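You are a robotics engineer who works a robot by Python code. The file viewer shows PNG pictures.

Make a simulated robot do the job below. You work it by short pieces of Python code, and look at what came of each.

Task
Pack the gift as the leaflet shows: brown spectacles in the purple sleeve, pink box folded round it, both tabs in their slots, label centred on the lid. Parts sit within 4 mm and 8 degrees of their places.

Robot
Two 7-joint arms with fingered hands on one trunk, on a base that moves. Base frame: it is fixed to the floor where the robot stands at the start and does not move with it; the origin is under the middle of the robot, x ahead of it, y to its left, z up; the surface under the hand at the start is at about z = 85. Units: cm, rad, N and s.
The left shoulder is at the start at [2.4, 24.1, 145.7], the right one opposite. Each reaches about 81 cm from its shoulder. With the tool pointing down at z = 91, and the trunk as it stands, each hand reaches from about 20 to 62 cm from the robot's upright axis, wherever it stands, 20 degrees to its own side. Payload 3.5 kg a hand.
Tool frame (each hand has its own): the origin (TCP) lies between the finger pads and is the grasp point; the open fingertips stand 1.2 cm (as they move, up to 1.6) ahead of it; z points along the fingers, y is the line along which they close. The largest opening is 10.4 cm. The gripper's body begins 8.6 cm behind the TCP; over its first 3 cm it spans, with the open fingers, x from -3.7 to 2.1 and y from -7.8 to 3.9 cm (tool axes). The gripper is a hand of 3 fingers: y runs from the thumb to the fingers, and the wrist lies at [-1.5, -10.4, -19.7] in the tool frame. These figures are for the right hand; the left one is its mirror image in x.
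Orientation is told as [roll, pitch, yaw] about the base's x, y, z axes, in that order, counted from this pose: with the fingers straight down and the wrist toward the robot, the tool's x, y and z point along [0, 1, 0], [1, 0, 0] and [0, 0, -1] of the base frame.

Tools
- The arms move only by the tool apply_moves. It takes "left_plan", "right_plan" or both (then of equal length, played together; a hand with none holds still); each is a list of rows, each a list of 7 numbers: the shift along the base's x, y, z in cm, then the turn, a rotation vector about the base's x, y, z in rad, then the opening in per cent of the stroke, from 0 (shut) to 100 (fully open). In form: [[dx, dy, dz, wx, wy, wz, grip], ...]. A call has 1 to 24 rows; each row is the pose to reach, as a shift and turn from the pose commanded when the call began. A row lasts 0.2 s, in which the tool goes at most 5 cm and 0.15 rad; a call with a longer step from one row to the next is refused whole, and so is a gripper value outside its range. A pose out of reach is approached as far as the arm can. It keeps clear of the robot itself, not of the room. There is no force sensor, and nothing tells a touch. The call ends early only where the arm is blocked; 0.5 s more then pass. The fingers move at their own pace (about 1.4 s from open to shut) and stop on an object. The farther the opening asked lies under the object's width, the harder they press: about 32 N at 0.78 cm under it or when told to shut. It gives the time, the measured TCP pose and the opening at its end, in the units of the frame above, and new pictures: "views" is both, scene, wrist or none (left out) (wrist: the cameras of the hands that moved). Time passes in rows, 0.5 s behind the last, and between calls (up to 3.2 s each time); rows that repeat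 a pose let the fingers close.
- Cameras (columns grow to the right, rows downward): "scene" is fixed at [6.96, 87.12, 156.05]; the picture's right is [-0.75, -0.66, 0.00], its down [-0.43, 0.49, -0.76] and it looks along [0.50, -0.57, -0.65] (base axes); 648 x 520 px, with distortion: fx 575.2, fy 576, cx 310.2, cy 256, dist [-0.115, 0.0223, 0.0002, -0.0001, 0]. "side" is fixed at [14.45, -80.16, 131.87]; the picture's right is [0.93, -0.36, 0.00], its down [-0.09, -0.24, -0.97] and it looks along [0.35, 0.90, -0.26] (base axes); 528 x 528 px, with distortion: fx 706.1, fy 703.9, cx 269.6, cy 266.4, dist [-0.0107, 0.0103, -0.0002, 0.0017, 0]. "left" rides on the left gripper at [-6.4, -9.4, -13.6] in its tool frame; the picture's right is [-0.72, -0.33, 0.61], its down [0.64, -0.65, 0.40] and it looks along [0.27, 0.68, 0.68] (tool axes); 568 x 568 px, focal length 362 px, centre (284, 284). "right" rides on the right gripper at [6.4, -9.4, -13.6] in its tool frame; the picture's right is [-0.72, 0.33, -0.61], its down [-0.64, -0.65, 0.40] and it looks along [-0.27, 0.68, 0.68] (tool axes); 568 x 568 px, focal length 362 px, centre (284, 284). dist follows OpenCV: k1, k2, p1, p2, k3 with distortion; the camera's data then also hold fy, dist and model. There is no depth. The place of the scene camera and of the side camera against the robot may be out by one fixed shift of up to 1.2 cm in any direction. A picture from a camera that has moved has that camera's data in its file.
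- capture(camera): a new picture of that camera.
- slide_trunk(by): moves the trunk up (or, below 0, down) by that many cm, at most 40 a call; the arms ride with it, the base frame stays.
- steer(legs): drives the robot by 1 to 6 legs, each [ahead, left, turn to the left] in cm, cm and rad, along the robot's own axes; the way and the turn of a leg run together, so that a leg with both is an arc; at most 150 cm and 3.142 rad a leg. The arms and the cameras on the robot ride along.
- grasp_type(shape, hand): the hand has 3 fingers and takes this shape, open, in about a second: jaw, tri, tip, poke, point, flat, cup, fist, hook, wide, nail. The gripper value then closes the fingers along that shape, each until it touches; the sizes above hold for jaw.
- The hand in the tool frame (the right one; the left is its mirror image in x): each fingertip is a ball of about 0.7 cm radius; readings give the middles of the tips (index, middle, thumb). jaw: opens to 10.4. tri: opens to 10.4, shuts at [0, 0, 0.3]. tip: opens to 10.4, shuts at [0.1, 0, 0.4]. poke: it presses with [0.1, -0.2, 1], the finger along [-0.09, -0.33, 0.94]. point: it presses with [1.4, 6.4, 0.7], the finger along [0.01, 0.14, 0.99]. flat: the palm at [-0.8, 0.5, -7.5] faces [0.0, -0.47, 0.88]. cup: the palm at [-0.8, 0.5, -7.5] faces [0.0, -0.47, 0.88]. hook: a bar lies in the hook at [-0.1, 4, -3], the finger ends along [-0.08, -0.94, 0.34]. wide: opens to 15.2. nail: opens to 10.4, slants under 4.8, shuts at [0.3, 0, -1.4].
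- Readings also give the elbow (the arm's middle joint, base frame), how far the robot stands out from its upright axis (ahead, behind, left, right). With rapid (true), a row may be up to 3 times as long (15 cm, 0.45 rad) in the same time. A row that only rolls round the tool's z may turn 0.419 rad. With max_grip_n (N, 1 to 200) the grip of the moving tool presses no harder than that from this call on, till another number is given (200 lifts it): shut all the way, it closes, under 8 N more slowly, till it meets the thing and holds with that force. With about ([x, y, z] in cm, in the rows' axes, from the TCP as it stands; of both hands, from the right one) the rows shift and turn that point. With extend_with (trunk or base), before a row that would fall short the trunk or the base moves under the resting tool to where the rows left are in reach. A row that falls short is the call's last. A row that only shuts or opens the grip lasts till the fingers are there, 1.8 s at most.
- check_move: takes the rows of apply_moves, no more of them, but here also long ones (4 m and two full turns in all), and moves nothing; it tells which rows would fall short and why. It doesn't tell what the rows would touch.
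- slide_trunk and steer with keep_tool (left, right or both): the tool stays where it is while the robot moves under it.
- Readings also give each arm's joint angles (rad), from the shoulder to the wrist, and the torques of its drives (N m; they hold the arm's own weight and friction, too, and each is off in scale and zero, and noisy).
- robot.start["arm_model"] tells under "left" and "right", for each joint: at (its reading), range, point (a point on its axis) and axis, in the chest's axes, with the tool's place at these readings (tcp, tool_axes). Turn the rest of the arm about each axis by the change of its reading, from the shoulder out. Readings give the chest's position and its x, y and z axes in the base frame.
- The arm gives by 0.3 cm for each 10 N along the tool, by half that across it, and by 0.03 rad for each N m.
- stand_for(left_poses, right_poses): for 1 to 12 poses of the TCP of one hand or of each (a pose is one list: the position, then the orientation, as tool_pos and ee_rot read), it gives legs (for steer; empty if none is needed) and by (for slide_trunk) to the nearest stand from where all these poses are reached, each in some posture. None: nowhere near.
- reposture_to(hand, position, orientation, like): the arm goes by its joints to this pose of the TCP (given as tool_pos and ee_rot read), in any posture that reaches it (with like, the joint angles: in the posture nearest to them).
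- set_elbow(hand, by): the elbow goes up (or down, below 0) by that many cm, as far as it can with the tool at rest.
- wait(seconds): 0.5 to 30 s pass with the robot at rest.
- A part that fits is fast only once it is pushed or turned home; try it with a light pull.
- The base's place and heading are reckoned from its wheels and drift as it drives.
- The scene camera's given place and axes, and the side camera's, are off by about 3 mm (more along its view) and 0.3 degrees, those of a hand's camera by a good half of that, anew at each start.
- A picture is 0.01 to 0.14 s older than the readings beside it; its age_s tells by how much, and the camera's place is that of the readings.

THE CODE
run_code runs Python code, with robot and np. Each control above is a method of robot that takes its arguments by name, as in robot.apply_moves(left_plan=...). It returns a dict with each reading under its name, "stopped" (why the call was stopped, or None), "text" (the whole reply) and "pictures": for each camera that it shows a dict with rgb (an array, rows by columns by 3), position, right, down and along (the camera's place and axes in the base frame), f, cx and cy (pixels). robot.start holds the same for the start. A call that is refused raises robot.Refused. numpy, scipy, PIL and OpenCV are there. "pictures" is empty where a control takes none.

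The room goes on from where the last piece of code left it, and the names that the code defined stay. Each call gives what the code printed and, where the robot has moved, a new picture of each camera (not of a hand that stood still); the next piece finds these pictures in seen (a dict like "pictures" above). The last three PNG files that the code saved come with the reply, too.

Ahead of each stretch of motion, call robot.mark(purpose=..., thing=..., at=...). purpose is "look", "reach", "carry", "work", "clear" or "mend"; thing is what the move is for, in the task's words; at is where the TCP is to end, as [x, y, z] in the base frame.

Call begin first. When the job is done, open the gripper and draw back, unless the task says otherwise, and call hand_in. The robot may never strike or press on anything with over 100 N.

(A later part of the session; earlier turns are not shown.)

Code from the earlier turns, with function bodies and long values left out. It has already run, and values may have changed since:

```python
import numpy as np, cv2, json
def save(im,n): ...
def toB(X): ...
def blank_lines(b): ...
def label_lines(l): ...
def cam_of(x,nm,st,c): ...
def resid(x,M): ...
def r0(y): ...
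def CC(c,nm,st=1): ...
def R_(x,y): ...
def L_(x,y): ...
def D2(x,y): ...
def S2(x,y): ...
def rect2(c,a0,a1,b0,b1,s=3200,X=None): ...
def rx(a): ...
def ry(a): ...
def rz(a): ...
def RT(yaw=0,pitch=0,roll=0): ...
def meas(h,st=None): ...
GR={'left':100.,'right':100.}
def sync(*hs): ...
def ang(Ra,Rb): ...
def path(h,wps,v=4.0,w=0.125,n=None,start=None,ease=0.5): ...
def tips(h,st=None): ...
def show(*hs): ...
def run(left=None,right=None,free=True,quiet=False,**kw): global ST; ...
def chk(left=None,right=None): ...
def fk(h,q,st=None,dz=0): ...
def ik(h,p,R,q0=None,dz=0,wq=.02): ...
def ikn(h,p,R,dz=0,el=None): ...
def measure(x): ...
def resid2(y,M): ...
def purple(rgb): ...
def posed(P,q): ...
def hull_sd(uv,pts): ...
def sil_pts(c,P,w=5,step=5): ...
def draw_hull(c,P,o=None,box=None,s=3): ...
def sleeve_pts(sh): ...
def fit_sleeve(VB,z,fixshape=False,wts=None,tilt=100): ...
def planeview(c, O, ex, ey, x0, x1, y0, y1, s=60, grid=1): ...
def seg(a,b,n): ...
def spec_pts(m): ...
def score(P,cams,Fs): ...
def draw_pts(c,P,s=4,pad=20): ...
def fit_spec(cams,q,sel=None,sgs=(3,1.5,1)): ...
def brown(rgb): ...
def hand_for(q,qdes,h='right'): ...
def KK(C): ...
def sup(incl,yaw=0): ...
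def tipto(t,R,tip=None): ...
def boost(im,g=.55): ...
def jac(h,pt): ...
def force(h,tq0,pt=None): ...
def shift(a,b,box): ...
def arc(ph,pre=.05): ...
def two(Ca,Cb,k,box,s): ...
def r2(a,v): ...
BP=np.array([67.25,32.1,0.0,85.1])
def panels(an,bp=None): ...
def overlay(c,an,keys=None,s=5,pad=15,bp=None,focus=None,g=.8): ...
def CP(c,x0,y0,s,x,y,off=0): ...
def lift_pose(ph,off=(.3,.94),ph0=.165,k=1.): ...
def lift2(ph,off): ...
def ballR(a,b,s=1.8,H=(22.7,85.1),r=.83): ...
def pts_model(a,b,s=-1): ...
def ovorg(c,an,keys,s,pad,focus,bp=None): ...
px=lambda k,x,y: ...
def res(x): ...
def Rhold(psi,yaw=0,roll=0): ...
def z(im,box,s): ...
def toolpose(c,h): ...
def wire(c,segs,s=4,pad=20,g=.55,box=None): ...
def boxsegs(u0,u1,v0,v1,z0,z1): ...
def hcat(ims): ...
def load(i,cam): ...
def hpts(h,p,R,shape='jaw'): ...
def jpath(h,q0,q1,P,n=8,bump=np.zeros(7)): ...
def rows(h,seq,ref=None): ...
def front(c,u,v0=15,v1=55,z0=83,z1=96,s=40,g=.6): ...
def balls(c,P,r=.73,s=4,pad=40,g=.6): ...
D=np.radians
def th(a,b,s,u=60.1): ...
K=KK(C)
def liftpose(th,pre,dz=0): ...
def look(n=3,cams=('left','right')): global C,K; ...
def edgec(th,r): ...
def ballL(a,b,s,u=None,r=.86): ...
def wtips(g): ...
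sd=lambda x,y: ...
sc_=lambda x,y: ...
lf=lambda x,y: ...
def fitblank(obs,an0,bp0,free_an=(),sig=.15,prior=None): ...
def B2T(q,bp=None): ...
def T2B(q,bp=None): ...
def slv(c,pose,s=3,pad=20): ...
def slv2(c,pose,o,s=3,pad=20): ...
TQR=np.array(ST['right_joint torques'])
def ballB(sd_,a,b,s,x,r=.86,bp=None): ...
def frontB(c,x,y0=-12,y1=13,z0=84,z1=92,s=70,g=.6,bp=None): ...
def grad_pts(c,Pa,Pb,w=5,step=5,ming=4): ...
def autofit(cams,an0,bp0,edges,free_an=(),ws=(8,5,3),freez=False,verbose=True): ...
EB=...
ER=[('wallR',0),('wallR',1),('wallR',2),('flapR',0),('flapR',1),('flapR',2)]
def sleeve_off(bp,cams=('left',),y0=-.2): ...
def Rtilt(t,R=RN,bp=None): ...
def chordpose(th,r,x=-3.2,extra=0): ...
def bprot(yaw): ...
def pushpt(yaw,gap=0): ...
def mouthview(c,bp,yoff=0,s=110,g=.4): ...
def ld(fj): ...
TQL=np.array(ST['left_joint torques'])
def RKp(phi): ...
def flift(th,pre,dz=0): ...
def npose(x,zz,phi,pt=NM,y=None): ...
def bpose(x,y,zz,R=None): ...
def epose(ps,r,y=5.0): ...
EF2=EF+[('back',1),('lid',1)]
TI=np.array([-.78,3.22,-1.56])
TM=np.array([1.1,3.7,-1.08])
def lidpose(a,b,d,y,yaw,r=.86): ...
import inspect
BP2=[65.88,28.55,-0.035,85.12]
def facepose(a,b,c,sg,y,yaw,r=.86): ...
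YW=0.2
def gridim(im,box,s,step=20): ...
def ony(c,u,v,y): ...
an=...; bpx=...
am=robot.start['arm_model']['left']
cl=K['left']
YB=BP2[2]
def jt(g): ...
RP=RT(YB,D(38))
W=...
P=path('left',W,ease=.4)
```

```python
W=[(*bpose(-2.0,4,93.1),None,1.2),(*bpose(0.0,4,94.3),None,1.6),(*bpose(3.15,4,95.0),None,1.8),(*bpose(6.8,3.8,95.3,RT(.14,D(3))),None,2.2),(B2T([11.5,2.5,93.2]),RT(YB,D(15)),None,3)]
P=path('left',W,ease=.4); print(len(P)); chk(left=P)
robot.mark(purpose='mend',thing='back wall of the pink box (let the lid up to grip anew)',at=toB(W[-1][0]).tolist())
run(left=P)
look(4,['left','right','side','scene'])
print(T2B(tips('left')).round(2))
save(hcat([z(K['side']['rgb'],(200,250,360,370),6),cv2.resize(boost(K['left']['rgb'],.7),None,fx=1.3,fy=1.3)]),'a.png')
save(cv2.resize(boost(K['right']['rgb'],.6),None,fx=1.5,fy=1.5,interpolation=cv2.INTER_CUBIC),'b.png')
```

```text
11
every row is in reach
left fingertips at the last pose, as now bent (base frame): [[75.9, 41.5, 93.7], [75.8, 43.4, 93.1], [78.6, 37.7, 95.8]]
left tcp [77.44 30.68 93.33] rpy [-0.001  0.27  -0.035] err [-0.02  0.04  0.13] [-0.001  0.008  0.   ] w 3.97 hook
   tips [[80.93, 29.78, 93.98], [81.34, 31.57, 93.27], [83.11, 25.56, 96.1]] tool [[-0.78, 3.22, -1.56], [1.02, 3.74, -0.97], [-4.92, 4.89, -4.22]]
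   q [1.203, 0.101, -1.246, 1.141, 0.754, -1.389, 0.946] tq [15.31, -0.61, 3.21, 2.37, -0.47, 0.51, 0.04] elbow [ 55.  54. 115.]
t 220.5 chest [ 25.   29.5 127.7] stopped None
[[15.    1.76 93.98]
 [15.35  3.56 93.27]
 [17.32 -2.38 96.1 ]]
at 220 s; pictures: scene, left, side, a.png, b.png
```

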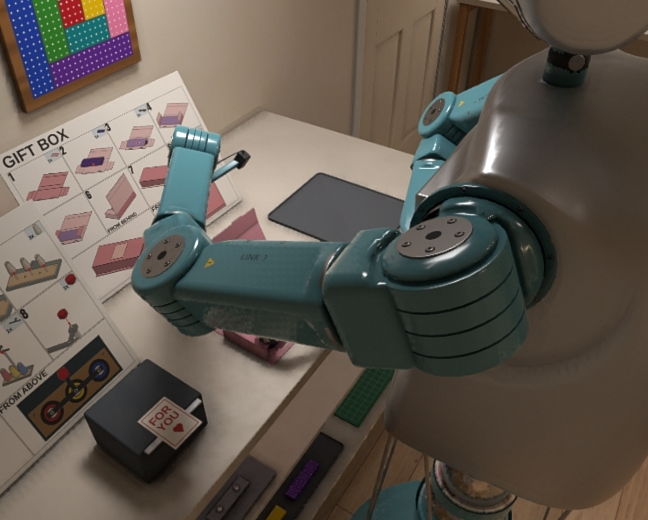

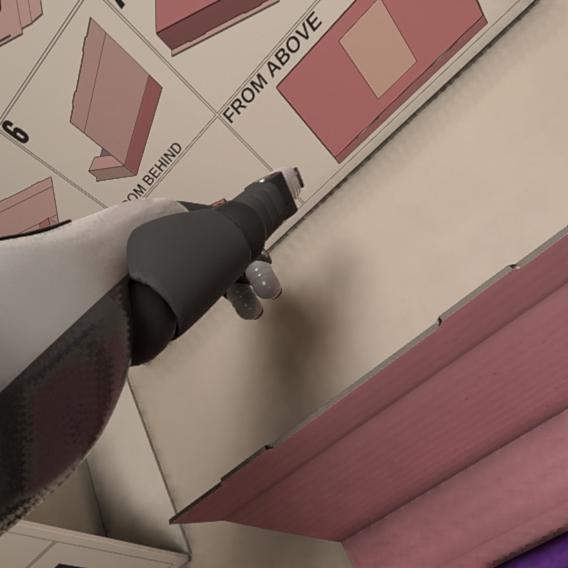

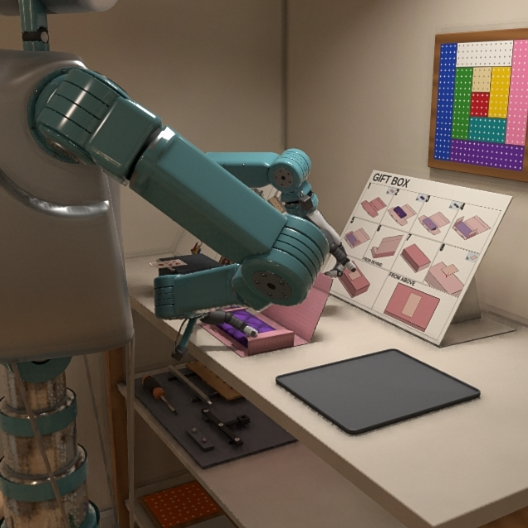

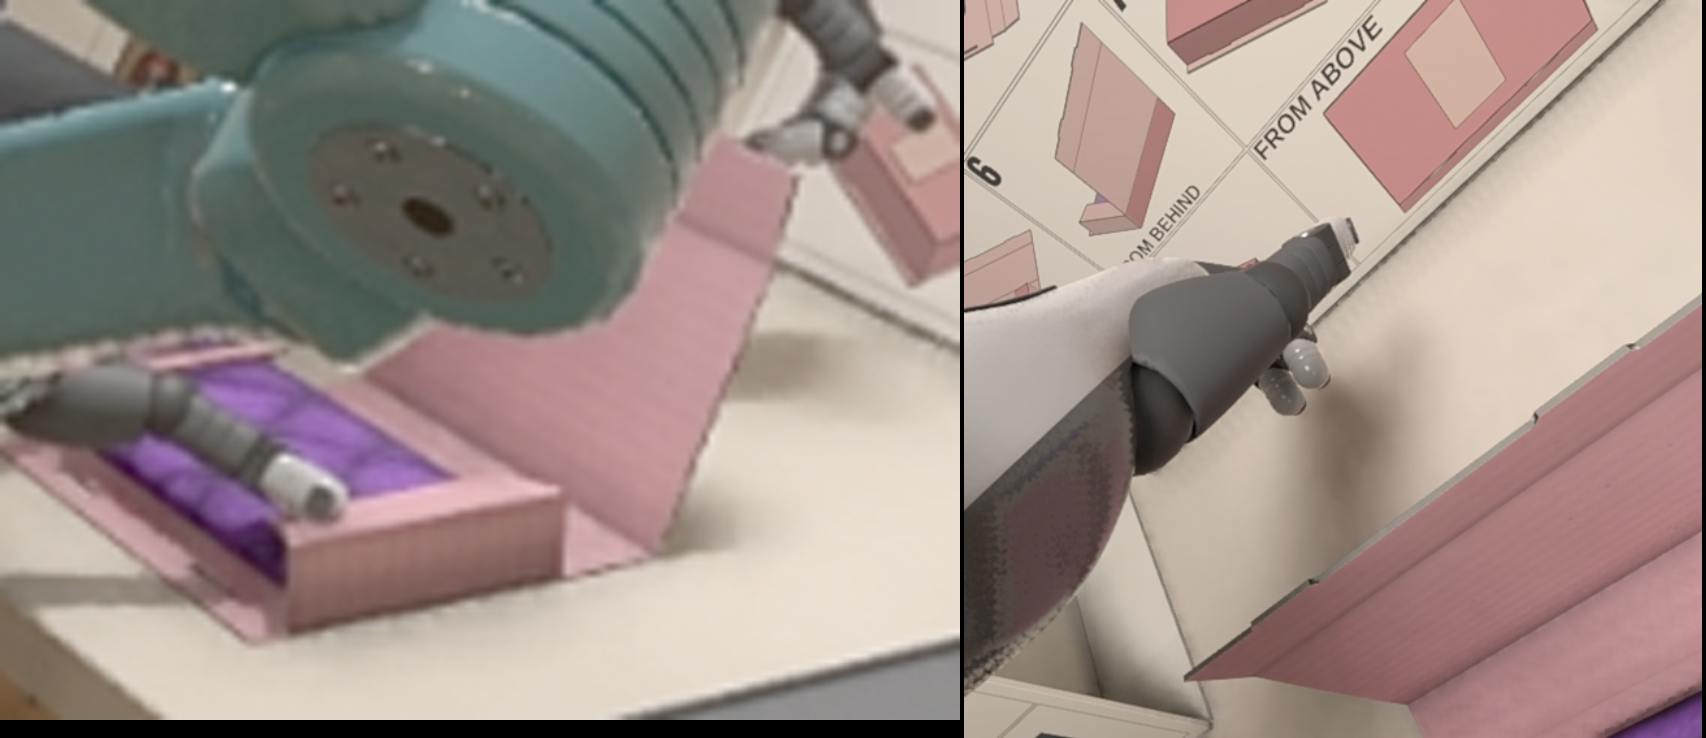

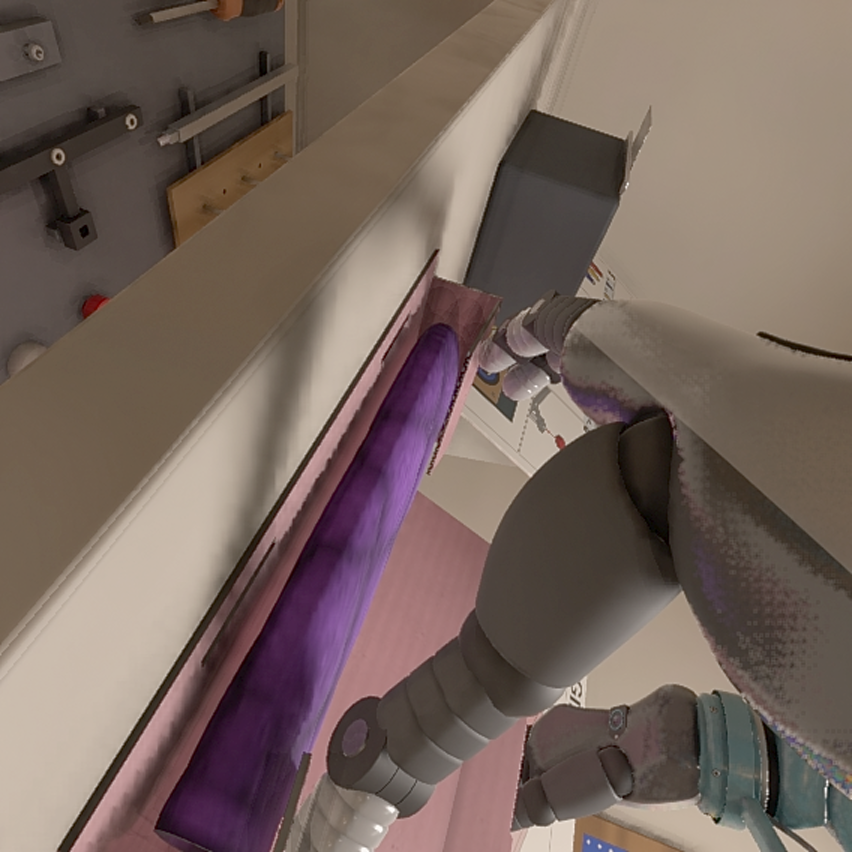

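```python
an,bpx=autofit(['left','side'],D([82,103,89,92,2,64,12]),BP2,EB[:3]+EF2+ER[:3],(4,5,6),ws=(16,10,6,4))
save(hcat([overlay(K['side'],an,['back','lid','front','tabL','tabR','base'],s=5,bp=bpx,pad=30),overlay(K['left'],an,['back','lid','front','tabL','tabR'],s=1.5,bp=bpx,pad=30)]),'a.png')
Pn=panels(an,bpx); print(T2B(Pn['lid']).round(2),T2B(Pn['front']).round(2))
```

```text
bp [66.026 28.726 -0.036 85.12 ] an [ 82.  103.   89.   92.   -0.3  65.5   3.2] n 280 med 0.27
[[ 3.3  -9.42 85.1 ]
 [ 7.35 -9.43 93.87]
 [ 7.37  9.77 93.87]
 [ 3.32  9.78 85.1 ]] [[ 7.35 -9.43 93.87]
 [ 8.45 -9.43 96.66]
 [ 8.48  9.77 96.66]
 [ 7.37  9.77 93.87]]
at 220 s; pictures: a.png
```

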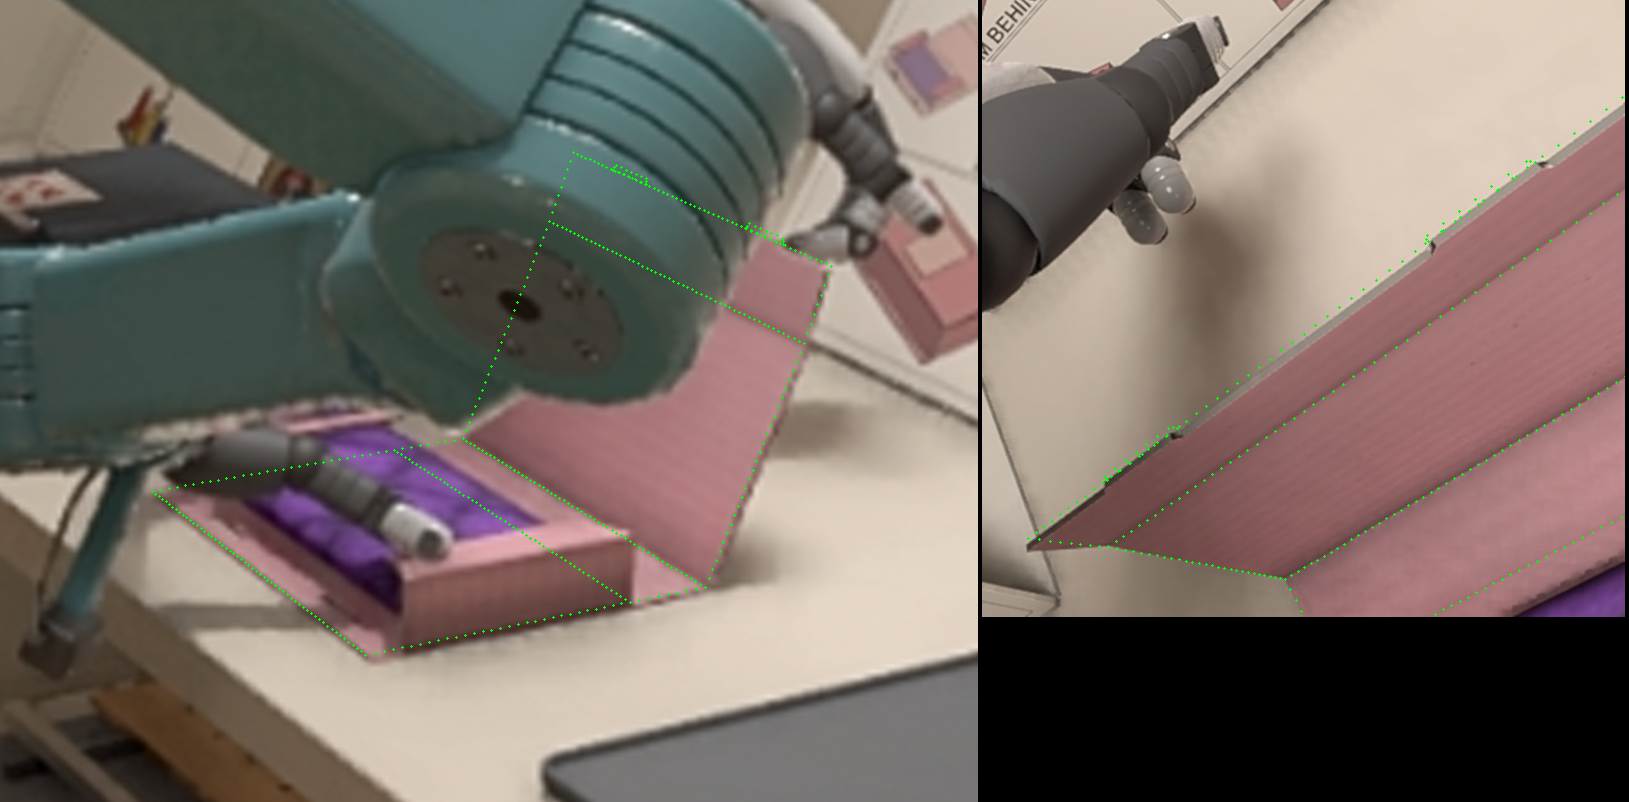

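```python
BP2=[65.98,28.66,-0.035,85.12]; ex=rz(BP2[2])[:,0]; ey=rz(BP2[2])[:,1]; YB=BP2[2]
robot.mark(purpose='reach',thing='lid and back wall of the pink box',at=toB(B2T([0.8,2.5,89.2])).tolist())
ST=robot.grasp_type(shape='jaw',hand='left'); GR['left']=100; sync('left'); show('left')
print(T2B(tips('left')).round(2))
def thumbpose(x,zz,p,g,y=2.5):
    R=RT(YB,D(p)); return tipto(B2T([x,y,zz]),R,jt(g/100)[2]),R,g
W=[(*thumbpose(3.0,94.3,22,90),1.8),(*thumbpose(.1,93.7,30,80),1.8),(*thumbpose(-1.9,92.7,35,76),1.5),(*thumbpose(-2.8,92.1,36.5,76),1.)]
for w in W: print(T2B(w[0]+jt(w[2]/100)@w[1].T).round(2).tolist())
P=path('left',W,ease=.4); print(len(P)); chk(left=P)
look(2,['left','right','side'])
save(hcat([z(K['side']['rgb'],(200,230,380,370),5),cv2.resize(boost(K['left']['rgb'],.7),None,fx=1.3,fy=1.3)]),'a.png')
```

```text
left tcp [77.49 30.64 93.28] rpy [-0.001  0.267 -0.033] err [0. 0. 0.] [0. 0. 0.] w 9.94 jaw
   tips [[82.99, 29.85, 91.47], [83.05, 31.54, 91.47], [72.21, 30.03, 94.47]] tool [[-0.61, 5.81, 0.29], [1.08, 5.81, 0.29], [-0.79, -5.38, 0.24]]
   q [1.201, 0.101, -1.248, 1.141, 0.75, -1.388, 0.949] tq [15.98, -0.75, 3.55, 2.24, -0.31, 0.3, -0.03] elbow [ 55.  53. 115.]
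t 221.4 chest [ 25.   29.5 127.7] stopped None
[[16.96  1.79 91.47]
 [16.96  3.48 91.47]
 [ 6.18  1.59 94.47]]
[[13.03, 1.9, 90.14], [13.01, 3.6, 90.09], [3.0, 2.5, 94.3]]
[[8.55, 1.9, 88.7], [8.53, 3.6, 88.66], [0.1, 2.5, 93.7]]
[[5.75, 1.9, 87.22], [5.72, 3.6, 87.18], [-1.9, 2.5, 92.7]]
[[4.7, 1.9, 86.43], [4.67, 3.6, 86.39], [-2.8, 2.5, 92.1]]
8
every row is in reach
left fingertips at the last pose, as now bent (base frame): [[66.5, 40.7, 85.6], [66.3, 42.4, 85.4], [57.2, 39.9, 92.6]]
at 222 s; pictures: scene, left, side, a.png
```

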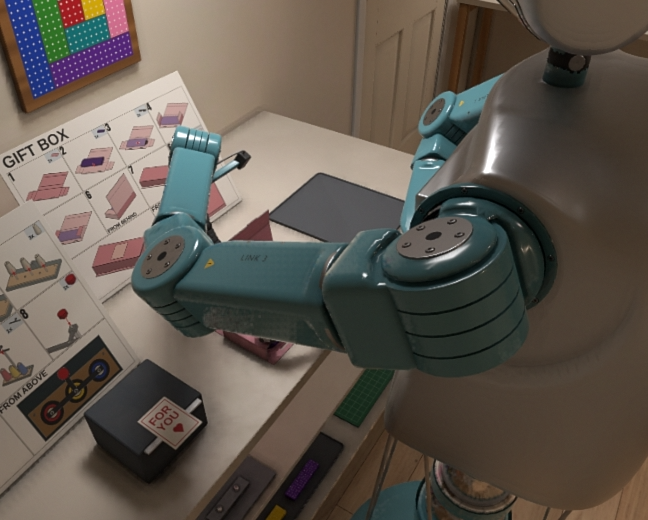

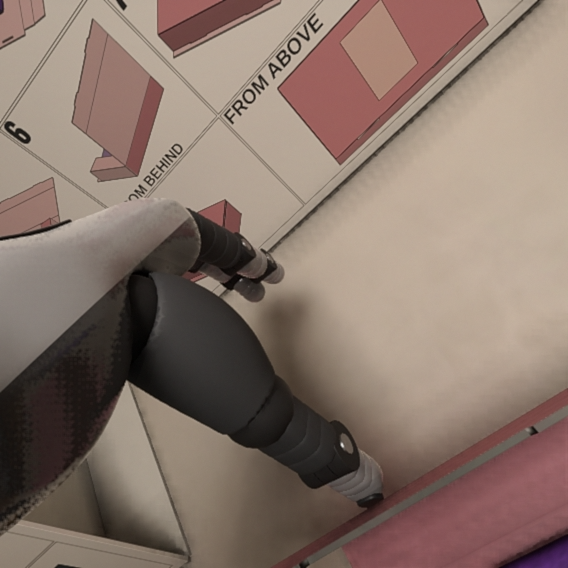

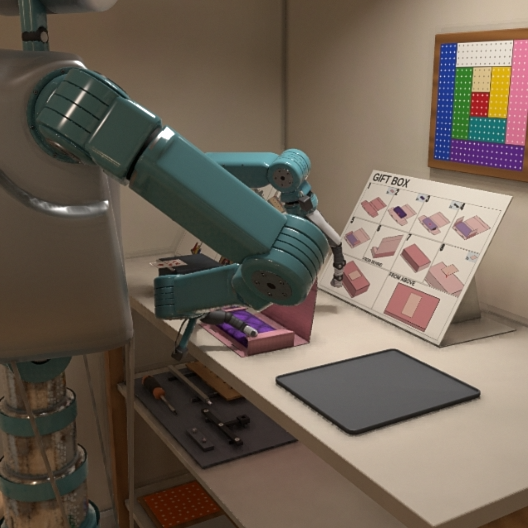

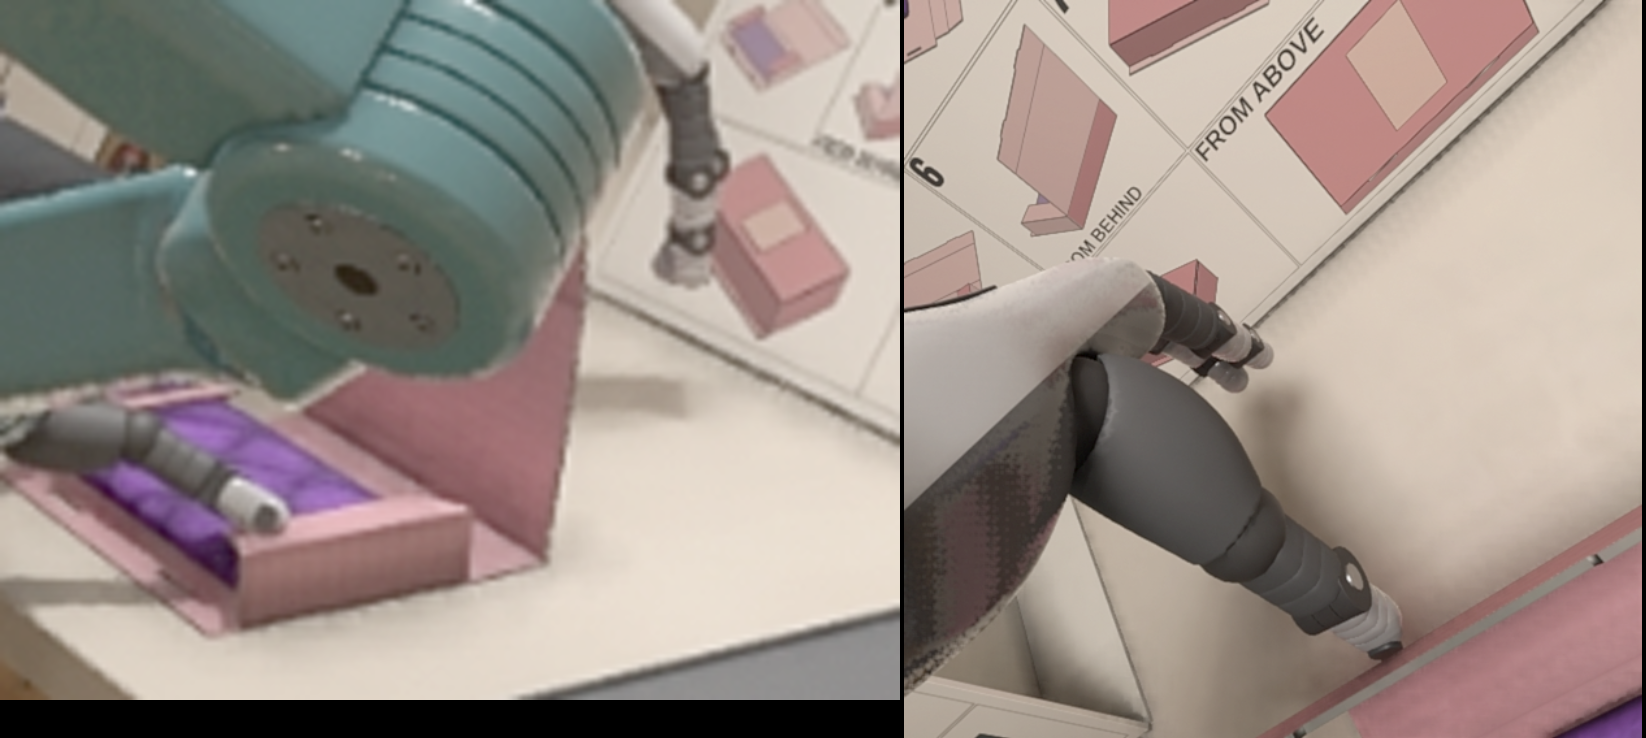

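```python
robot.mark(purpose='work',thing='fold lid and back wall of the pink box',at=toB(W[-1][0]).tolist())
run(left=P,free=False)
look(4,['left','right','side'])
print(T2B(tips('left')).round(2))
an,bpx=autofit(['left','side'],D([82,103,89,92,10,127,10]),BP2,EB[:3]+[('back',0),('back',1),('lid',0),('lid',2)]+ER[:3],(4,5),ws=(12,8,6,4))
save(hcat([overlay(K['side'],an,['back','lid','front','tabL','tabR','base'],s=5,bp=bpx,pad=30),overlay(K['left'],an,['back','lid','front','tabL','tabR'],s=1.6,bp=bpx,pad=100)]),'a.png')
save(cv2.resize(boost(K['right']['rgb'],.6),None,fx=1.5,fy=1.5,interpolation=cv2.INTER_CUBIC),'b.png')
```

```text
left tcp [67.45 30.97 89.33] rpy [-0.004  0.632 -0.042] err [ 0.21 -0.15 -0.14] [-0.003 -0.005 -0.005] w 8.06 jaw
   tips [[70.89, 30.21, 86.24], [71.02, 31.86, 86.22], [62.64, 31.19, 92.76]] tool [[-0.61, 4.63, 0.44], [1.04, 4.69, 0.42], [0.02, -5.91, 0.07]]
   q [1.098, 0.115, -1.236, 1.194, 0.962, -1.576, 0.942] tq [14.85, -1.24, 3.3, 2.29, 0.08, 0.1, -0.05] elbow [ 53.  54. 113.]
t 223.8 chest [ 24.9  29.6 127.6] stopped None
[[ 4.86  1.72 86.24]
 [ 4.92  3.37 86.22]
 [-3.43  2.41 92.76]]
bp [66.014 28.568 -0.037 85.12 ] an [ 82.  103.   89.   92.    6.4 130.3  10. ] n 199 med 0.32
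at 224 s; pictures: scene, left, side, a.png, b.png
```

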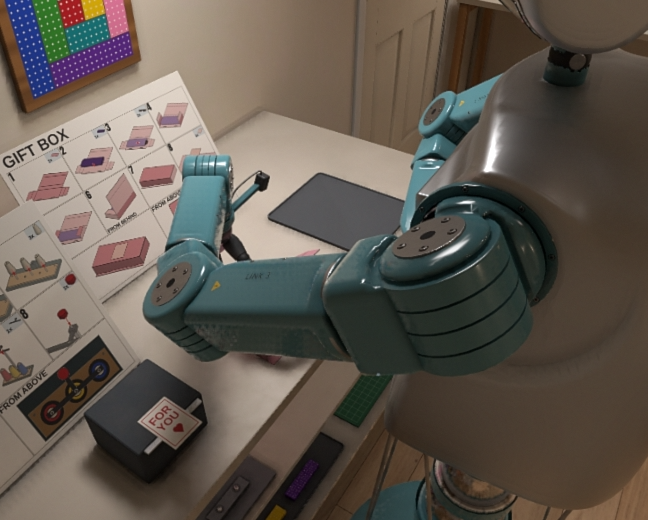

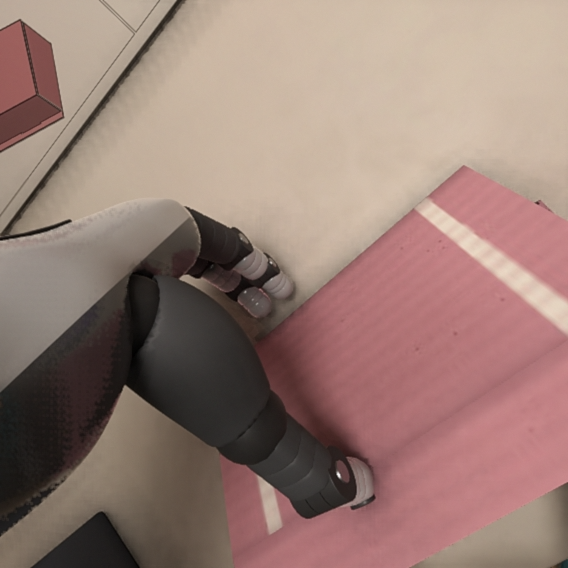

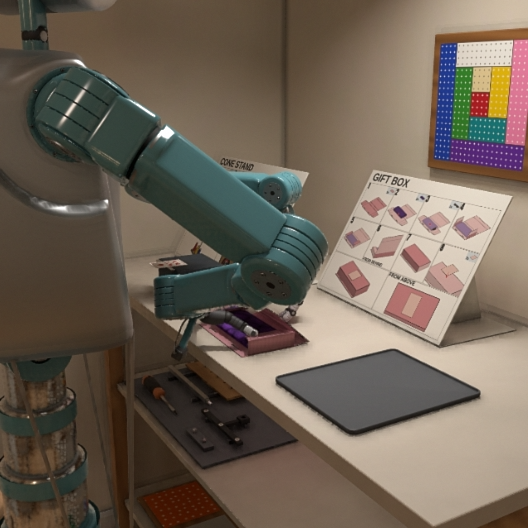

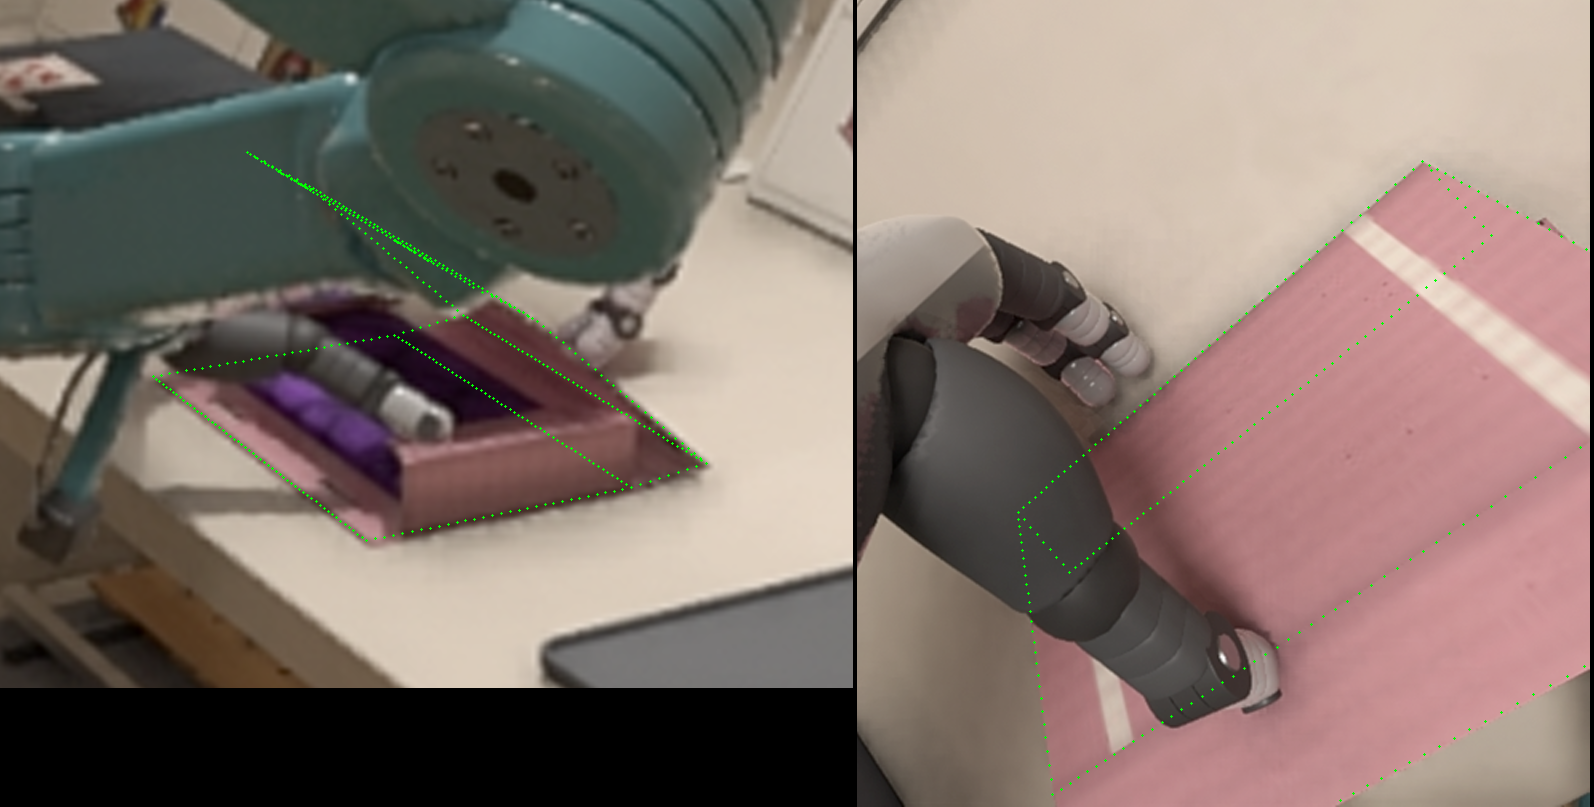

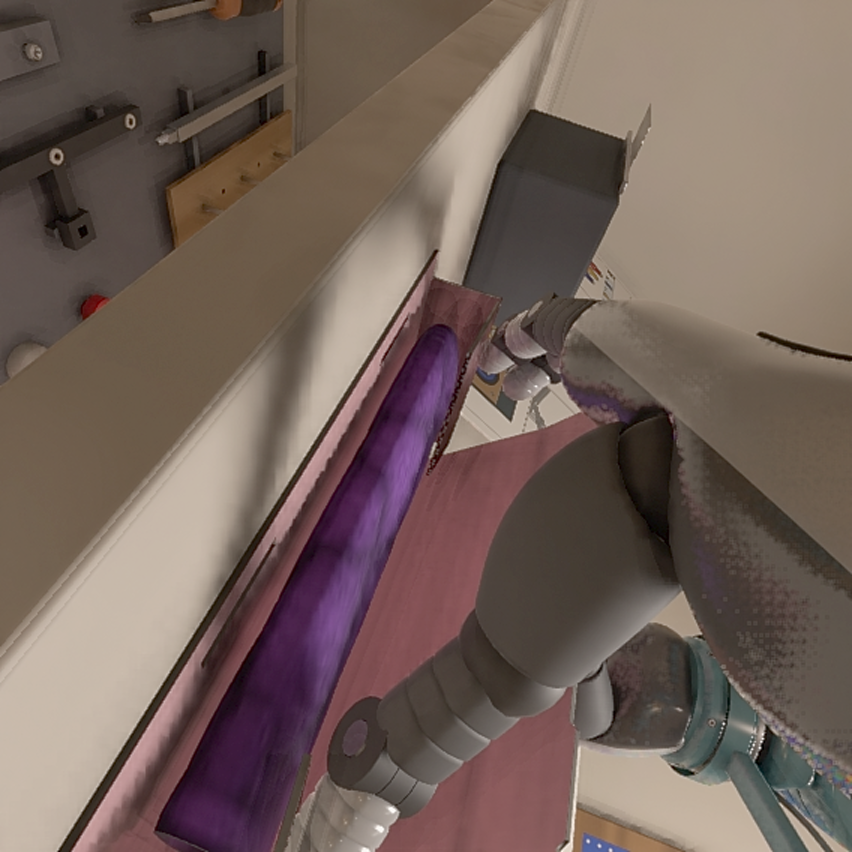

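```python
cp=robot.capture(camera='left'); print({k:v for k,v in cp.items() if k not in('pictures',)})
save(balls(K['left'],tips('left'),s=3,pad=60),'a.png')
print(ST['text'])
```

```text
{'stopped': None, 'text': 'taken', 'taken': ''}
t: 223.8
left_tool_pos: [62.06, 40.7, 89.33]
left_ee_rot: [-0.004, 0.632, 0.108]
left_gripper_width: 8.06
left_shape: jaw
left_fingertips: [[-0.61, 4.63, 0.44], [1.04, 4.69, 0.42], [0.02, -5.91, 0.07]]
left_joint angles: [1.098, 0.115, -1.236, 1.194, 0.962, -1.576, 0.942]
left_joint torques: [14.85, -1.24, 3.3, 2.29, 0.08, 0.1, -0.05]
left_elbow: [44.38, 61.77, 112.65]
right_tool_pos: [54.87, 37.58, 87.89]
right_ee_rot: [-1.083, -0.043, 1.686]
right_gripper_width: 15.2
right_shape: wide
right_fingertips: [[0.59, 8.17, -1.54], [-1.1, 8.25, -1.38], [-0.13, -8.5, -1.72]]
right_joint angles: [0.984, 0.485, -2.044, 2.009, -0.686, -1.079, 0.538]
right_joint torques: [4.83, 2.52, 0.61, -0.43, 1.75, -0.17, 0.0]
right_elbow: [48.17, 0.73, 109.32]
left joints allow a turn about the tool's z of: [1.396, -0.873]
trunk travel left (down, up): [-37.1, 38.3]
robot x, y, heading: [17.76, 32.53, 0.147]
stands out: [53.9, 24.0, 32.1, 42.8]
chest position: [20.21, 33.02, 127.64]
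chest axes: [[0.9866, 0.1438, -0.0766], [-0.1443, 0.9895, 0.0], [0.0758, 0.011, 0.9971]]
at 224 s; pictures: a.png
```

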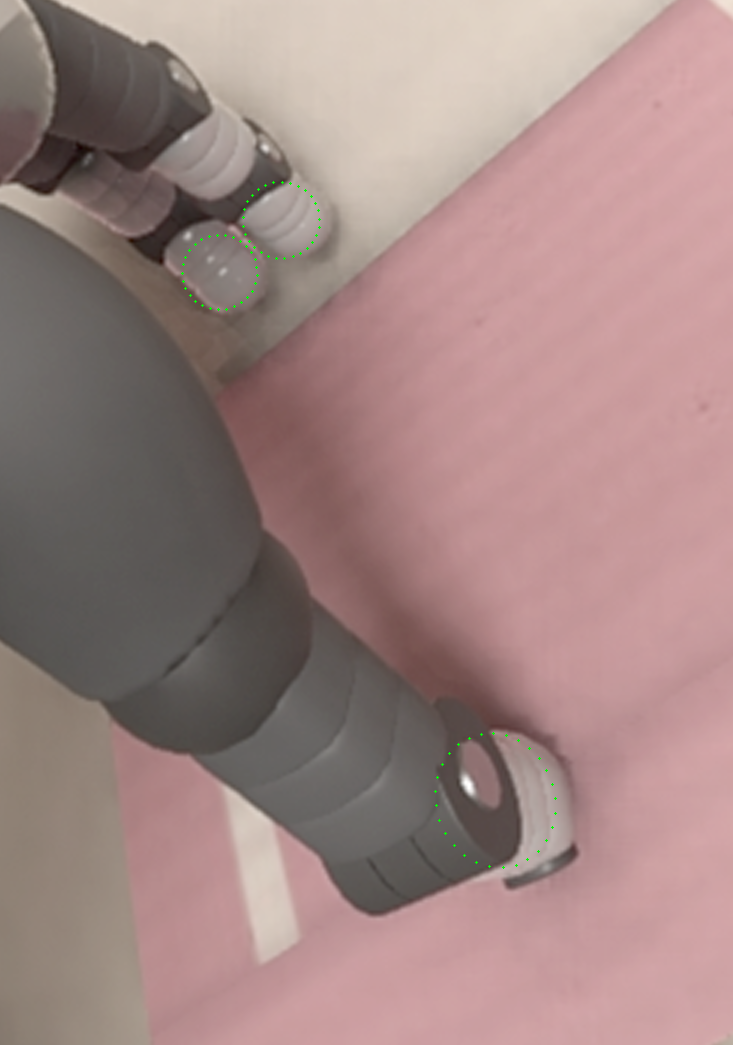

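```python
def fpose(x,h,p,fy=3.72,y=2.5,fz=.5):   # left fingertips' middle at blank x, height h over 85.1
    R=RT(YB,D(p)); return tipto(B2T([x,y,85.1+h]),R,np.array([.22,fy,fz])),R
W=[(*fpose(5.0,1.35,34.5),58,.5),(*fpose(4.6,.95,33),58,.4),(*fpose(3.75,.88,31.5),58,.3)]
for w in W: print(T2B(w[0]+np.array([[.22,3.72,.5],[0,-5.9,.07]])@w[1].T).round(2).tolist())
P=[(a,b,58) for a,b,c in path('left',W,ease=.3)]; print(len(P))
robot.mark(purpose='work',thing='fold back wall of the pink box up',at=toB(W[-1][0]).tolist())
run(left=P,free=False)
def lk(a0,cams=('left','side')):
    global an,bpx
    look(4,['left','right','side'])
    print('L',(T2B(tips('left'))-[0,0,85.1]).round(2).tolist(),'R',(T2B(tips('right'))-[0,0,85.1]).round(2).tolist())
    an,bpx=autofit(list(cams),D([82,103,89,92,*a0]),BP2,EB[:3]+[('back',0),('back',1),('lid',0),('lid',2)]+ER[:3],(4,5),ws=(12,8,6,4))
    save(hcat([overlay(K['side'],an,['back','lid','front','tabL','tabR','base'],s=5,bp=bpx,pad=30),overlay(K['left'],an,['back','lid','front','tabL','tabR'],s=1.5,bp=bpx,pad=100)]),'a.png')
    save(cv2.resize(boost(K['right']['rgb'],.6),None,fx=1.5,fy=1.5,interpolation=cv2.INTER_CUBIC),'b.png')
lk((20,127,10))
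```

```text
[[5.0, 2.5, 86.45], [-2.68, 2.28, 92.25]]
[[4.6, 2.5, 86.05], [-3.23, 2.28, 91.65]]
[[3.75, 2.5, 85.98], [-4.23, 2.28, 91.37]]
8
left tcp [67.56 30.79 88.6 ] rpy [-0.013  0.559 -0.04 ] err [ 0.66 -0.12  0.25] [-0.011  0.01   0.002] w 6.15 jaw
   tips [[70.57, 30.1, 86.29], [70.5, 31.74, 86.32], [64.12, 30.96, 90.38]] tool [[-0.56, 3.8, 0.36], [1.07, 3.67, 0.38], [0.04, -3.86, 0.32]]
   q [1.072, 0.147, -1.248, 1.274, 0.895, -1.538, 0.998] tq [5.42, -1.34, 0.19, 2.72, 2.07, -1.92, -0.27] elbow [ 53.  55. 112.]
t 225.9 chest [ 25.   29.6 127.6] stopped None
L [[4.54, 1.6, 1.19], [4.41, 3.23, 1.22], [-1.94, 2.24, 5.28]] R [[-7.81, 8.31, 3.47], [-6.97, 8.17, 4.99], [-7.75, -8.58, 3.48]]
bp [65.874 28.571 -0.031 85.12 ] an [ 82.  103.   89.   92.    9.1 134.   10. ] n 210 med 0.34
at 226 s; pictures: scene, left, side, a.png, b.png
```

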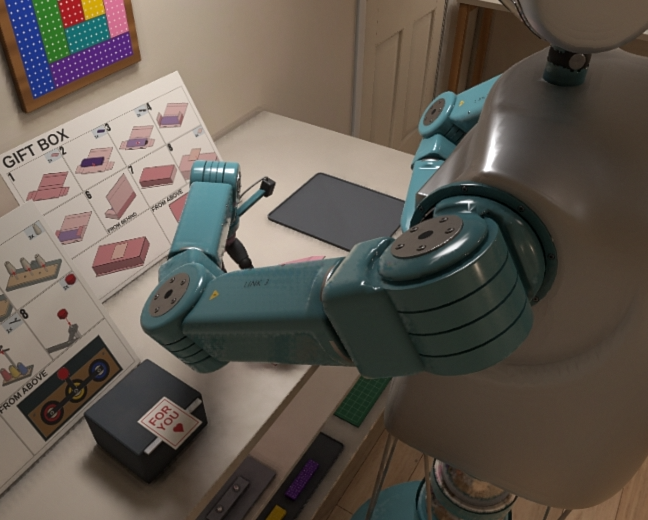

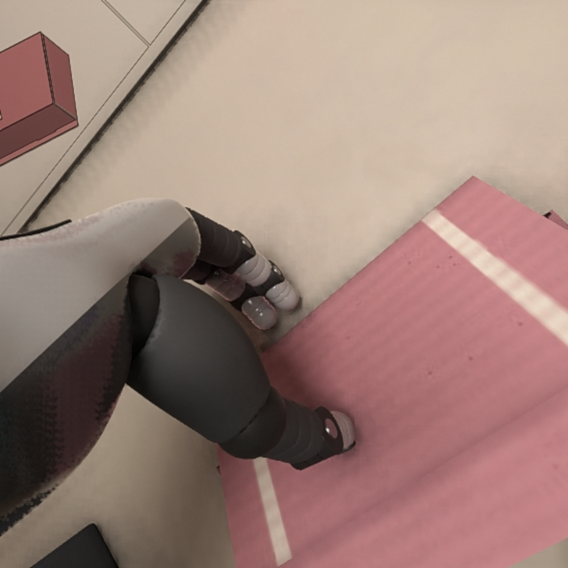

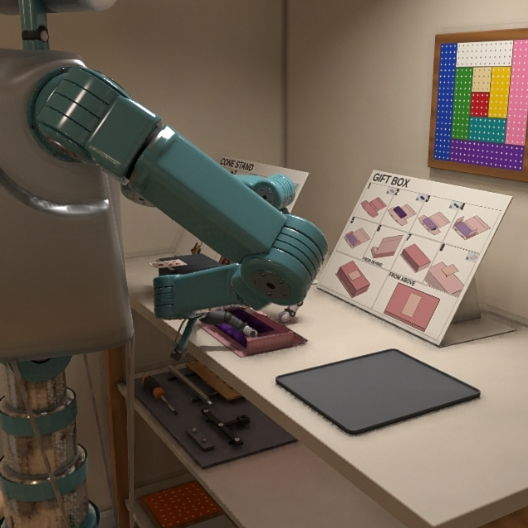

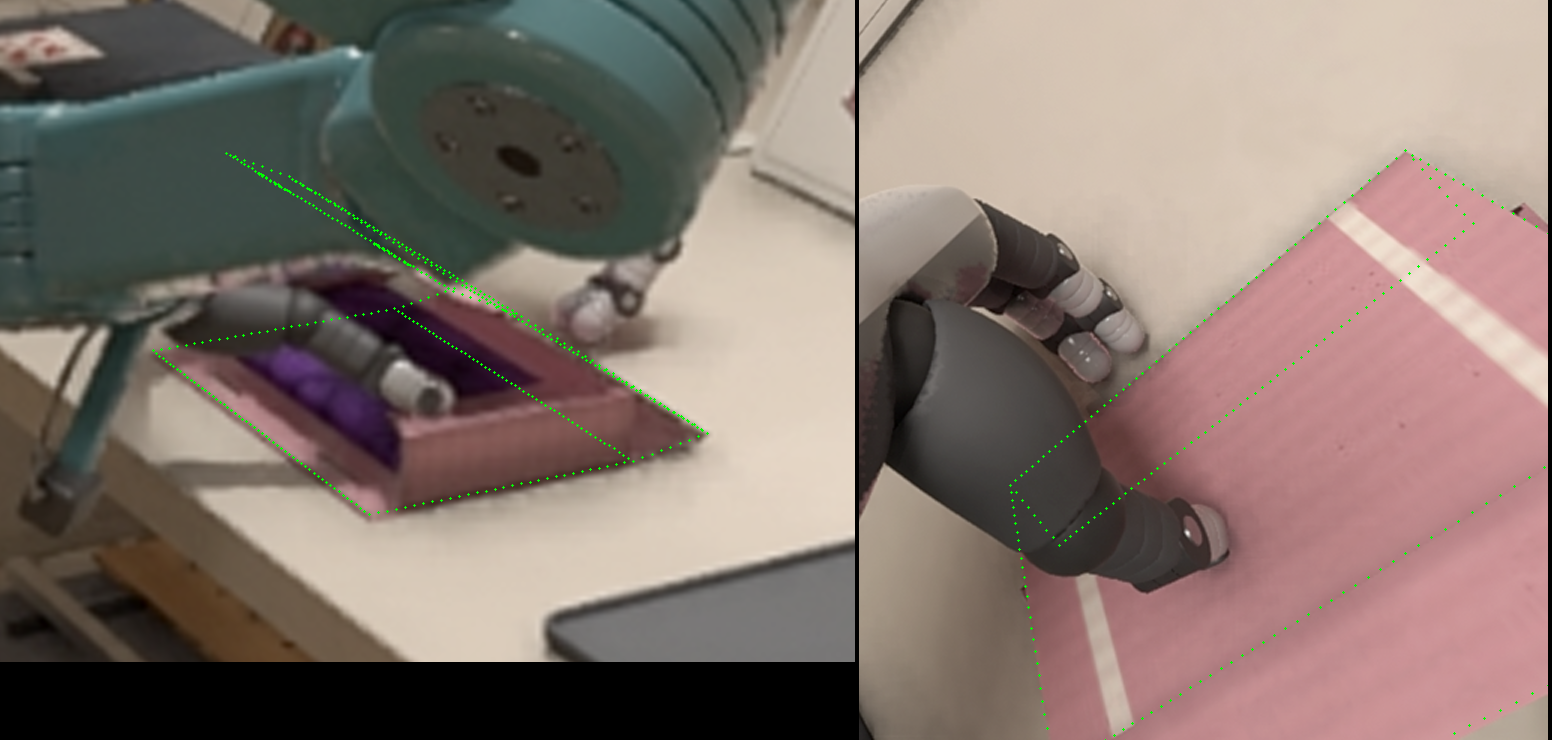

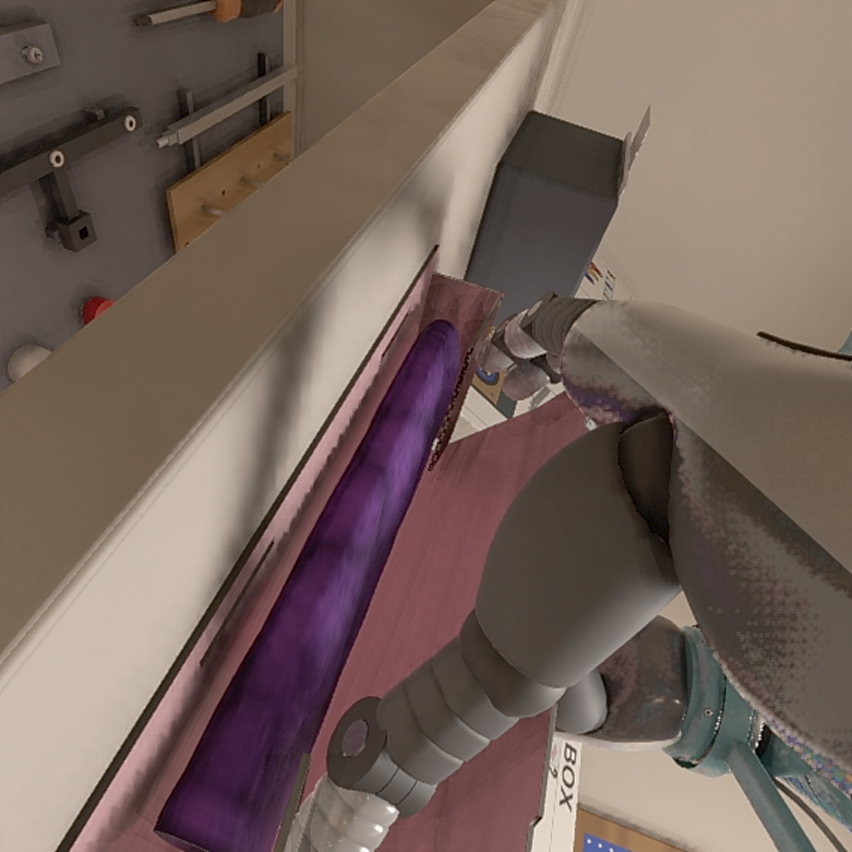

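```python
tq0=np.array([14.85,-1.24,3.3,2.29,0.08,0.1,-0.05])
F=force('left',tq0,tips('left')[2]); print('left force change',F, 'blank',F@rz(YB))
print(ST['right_joint torques'])
print(force('right',np.array([4.83,2.52,0.61,-0.43,1.75,-0.17,0.0]),tips('right').mean(0)))
look(6,['left','side','right'])
save(hcat([gridim(K['side']['rgb'],(230,300,320,365),11,10),gridim(K['left']['rgb'],(460,160,568,260),6,20)]),'a.png')
save(gridim(K['right']['rgb'],(250,150,380,340),5,20),'b.png')
```

```text
left force change [-15.1   2.6  -7.6] blank [-15.182   2.07   -7.6  ]
[5.89, 3.36, 0.77, -0.85, 1.7, -0.33, -0.08]
[ 1.3 -0.7  0.2]
at 226 s; pictures: a.png, b.png
```

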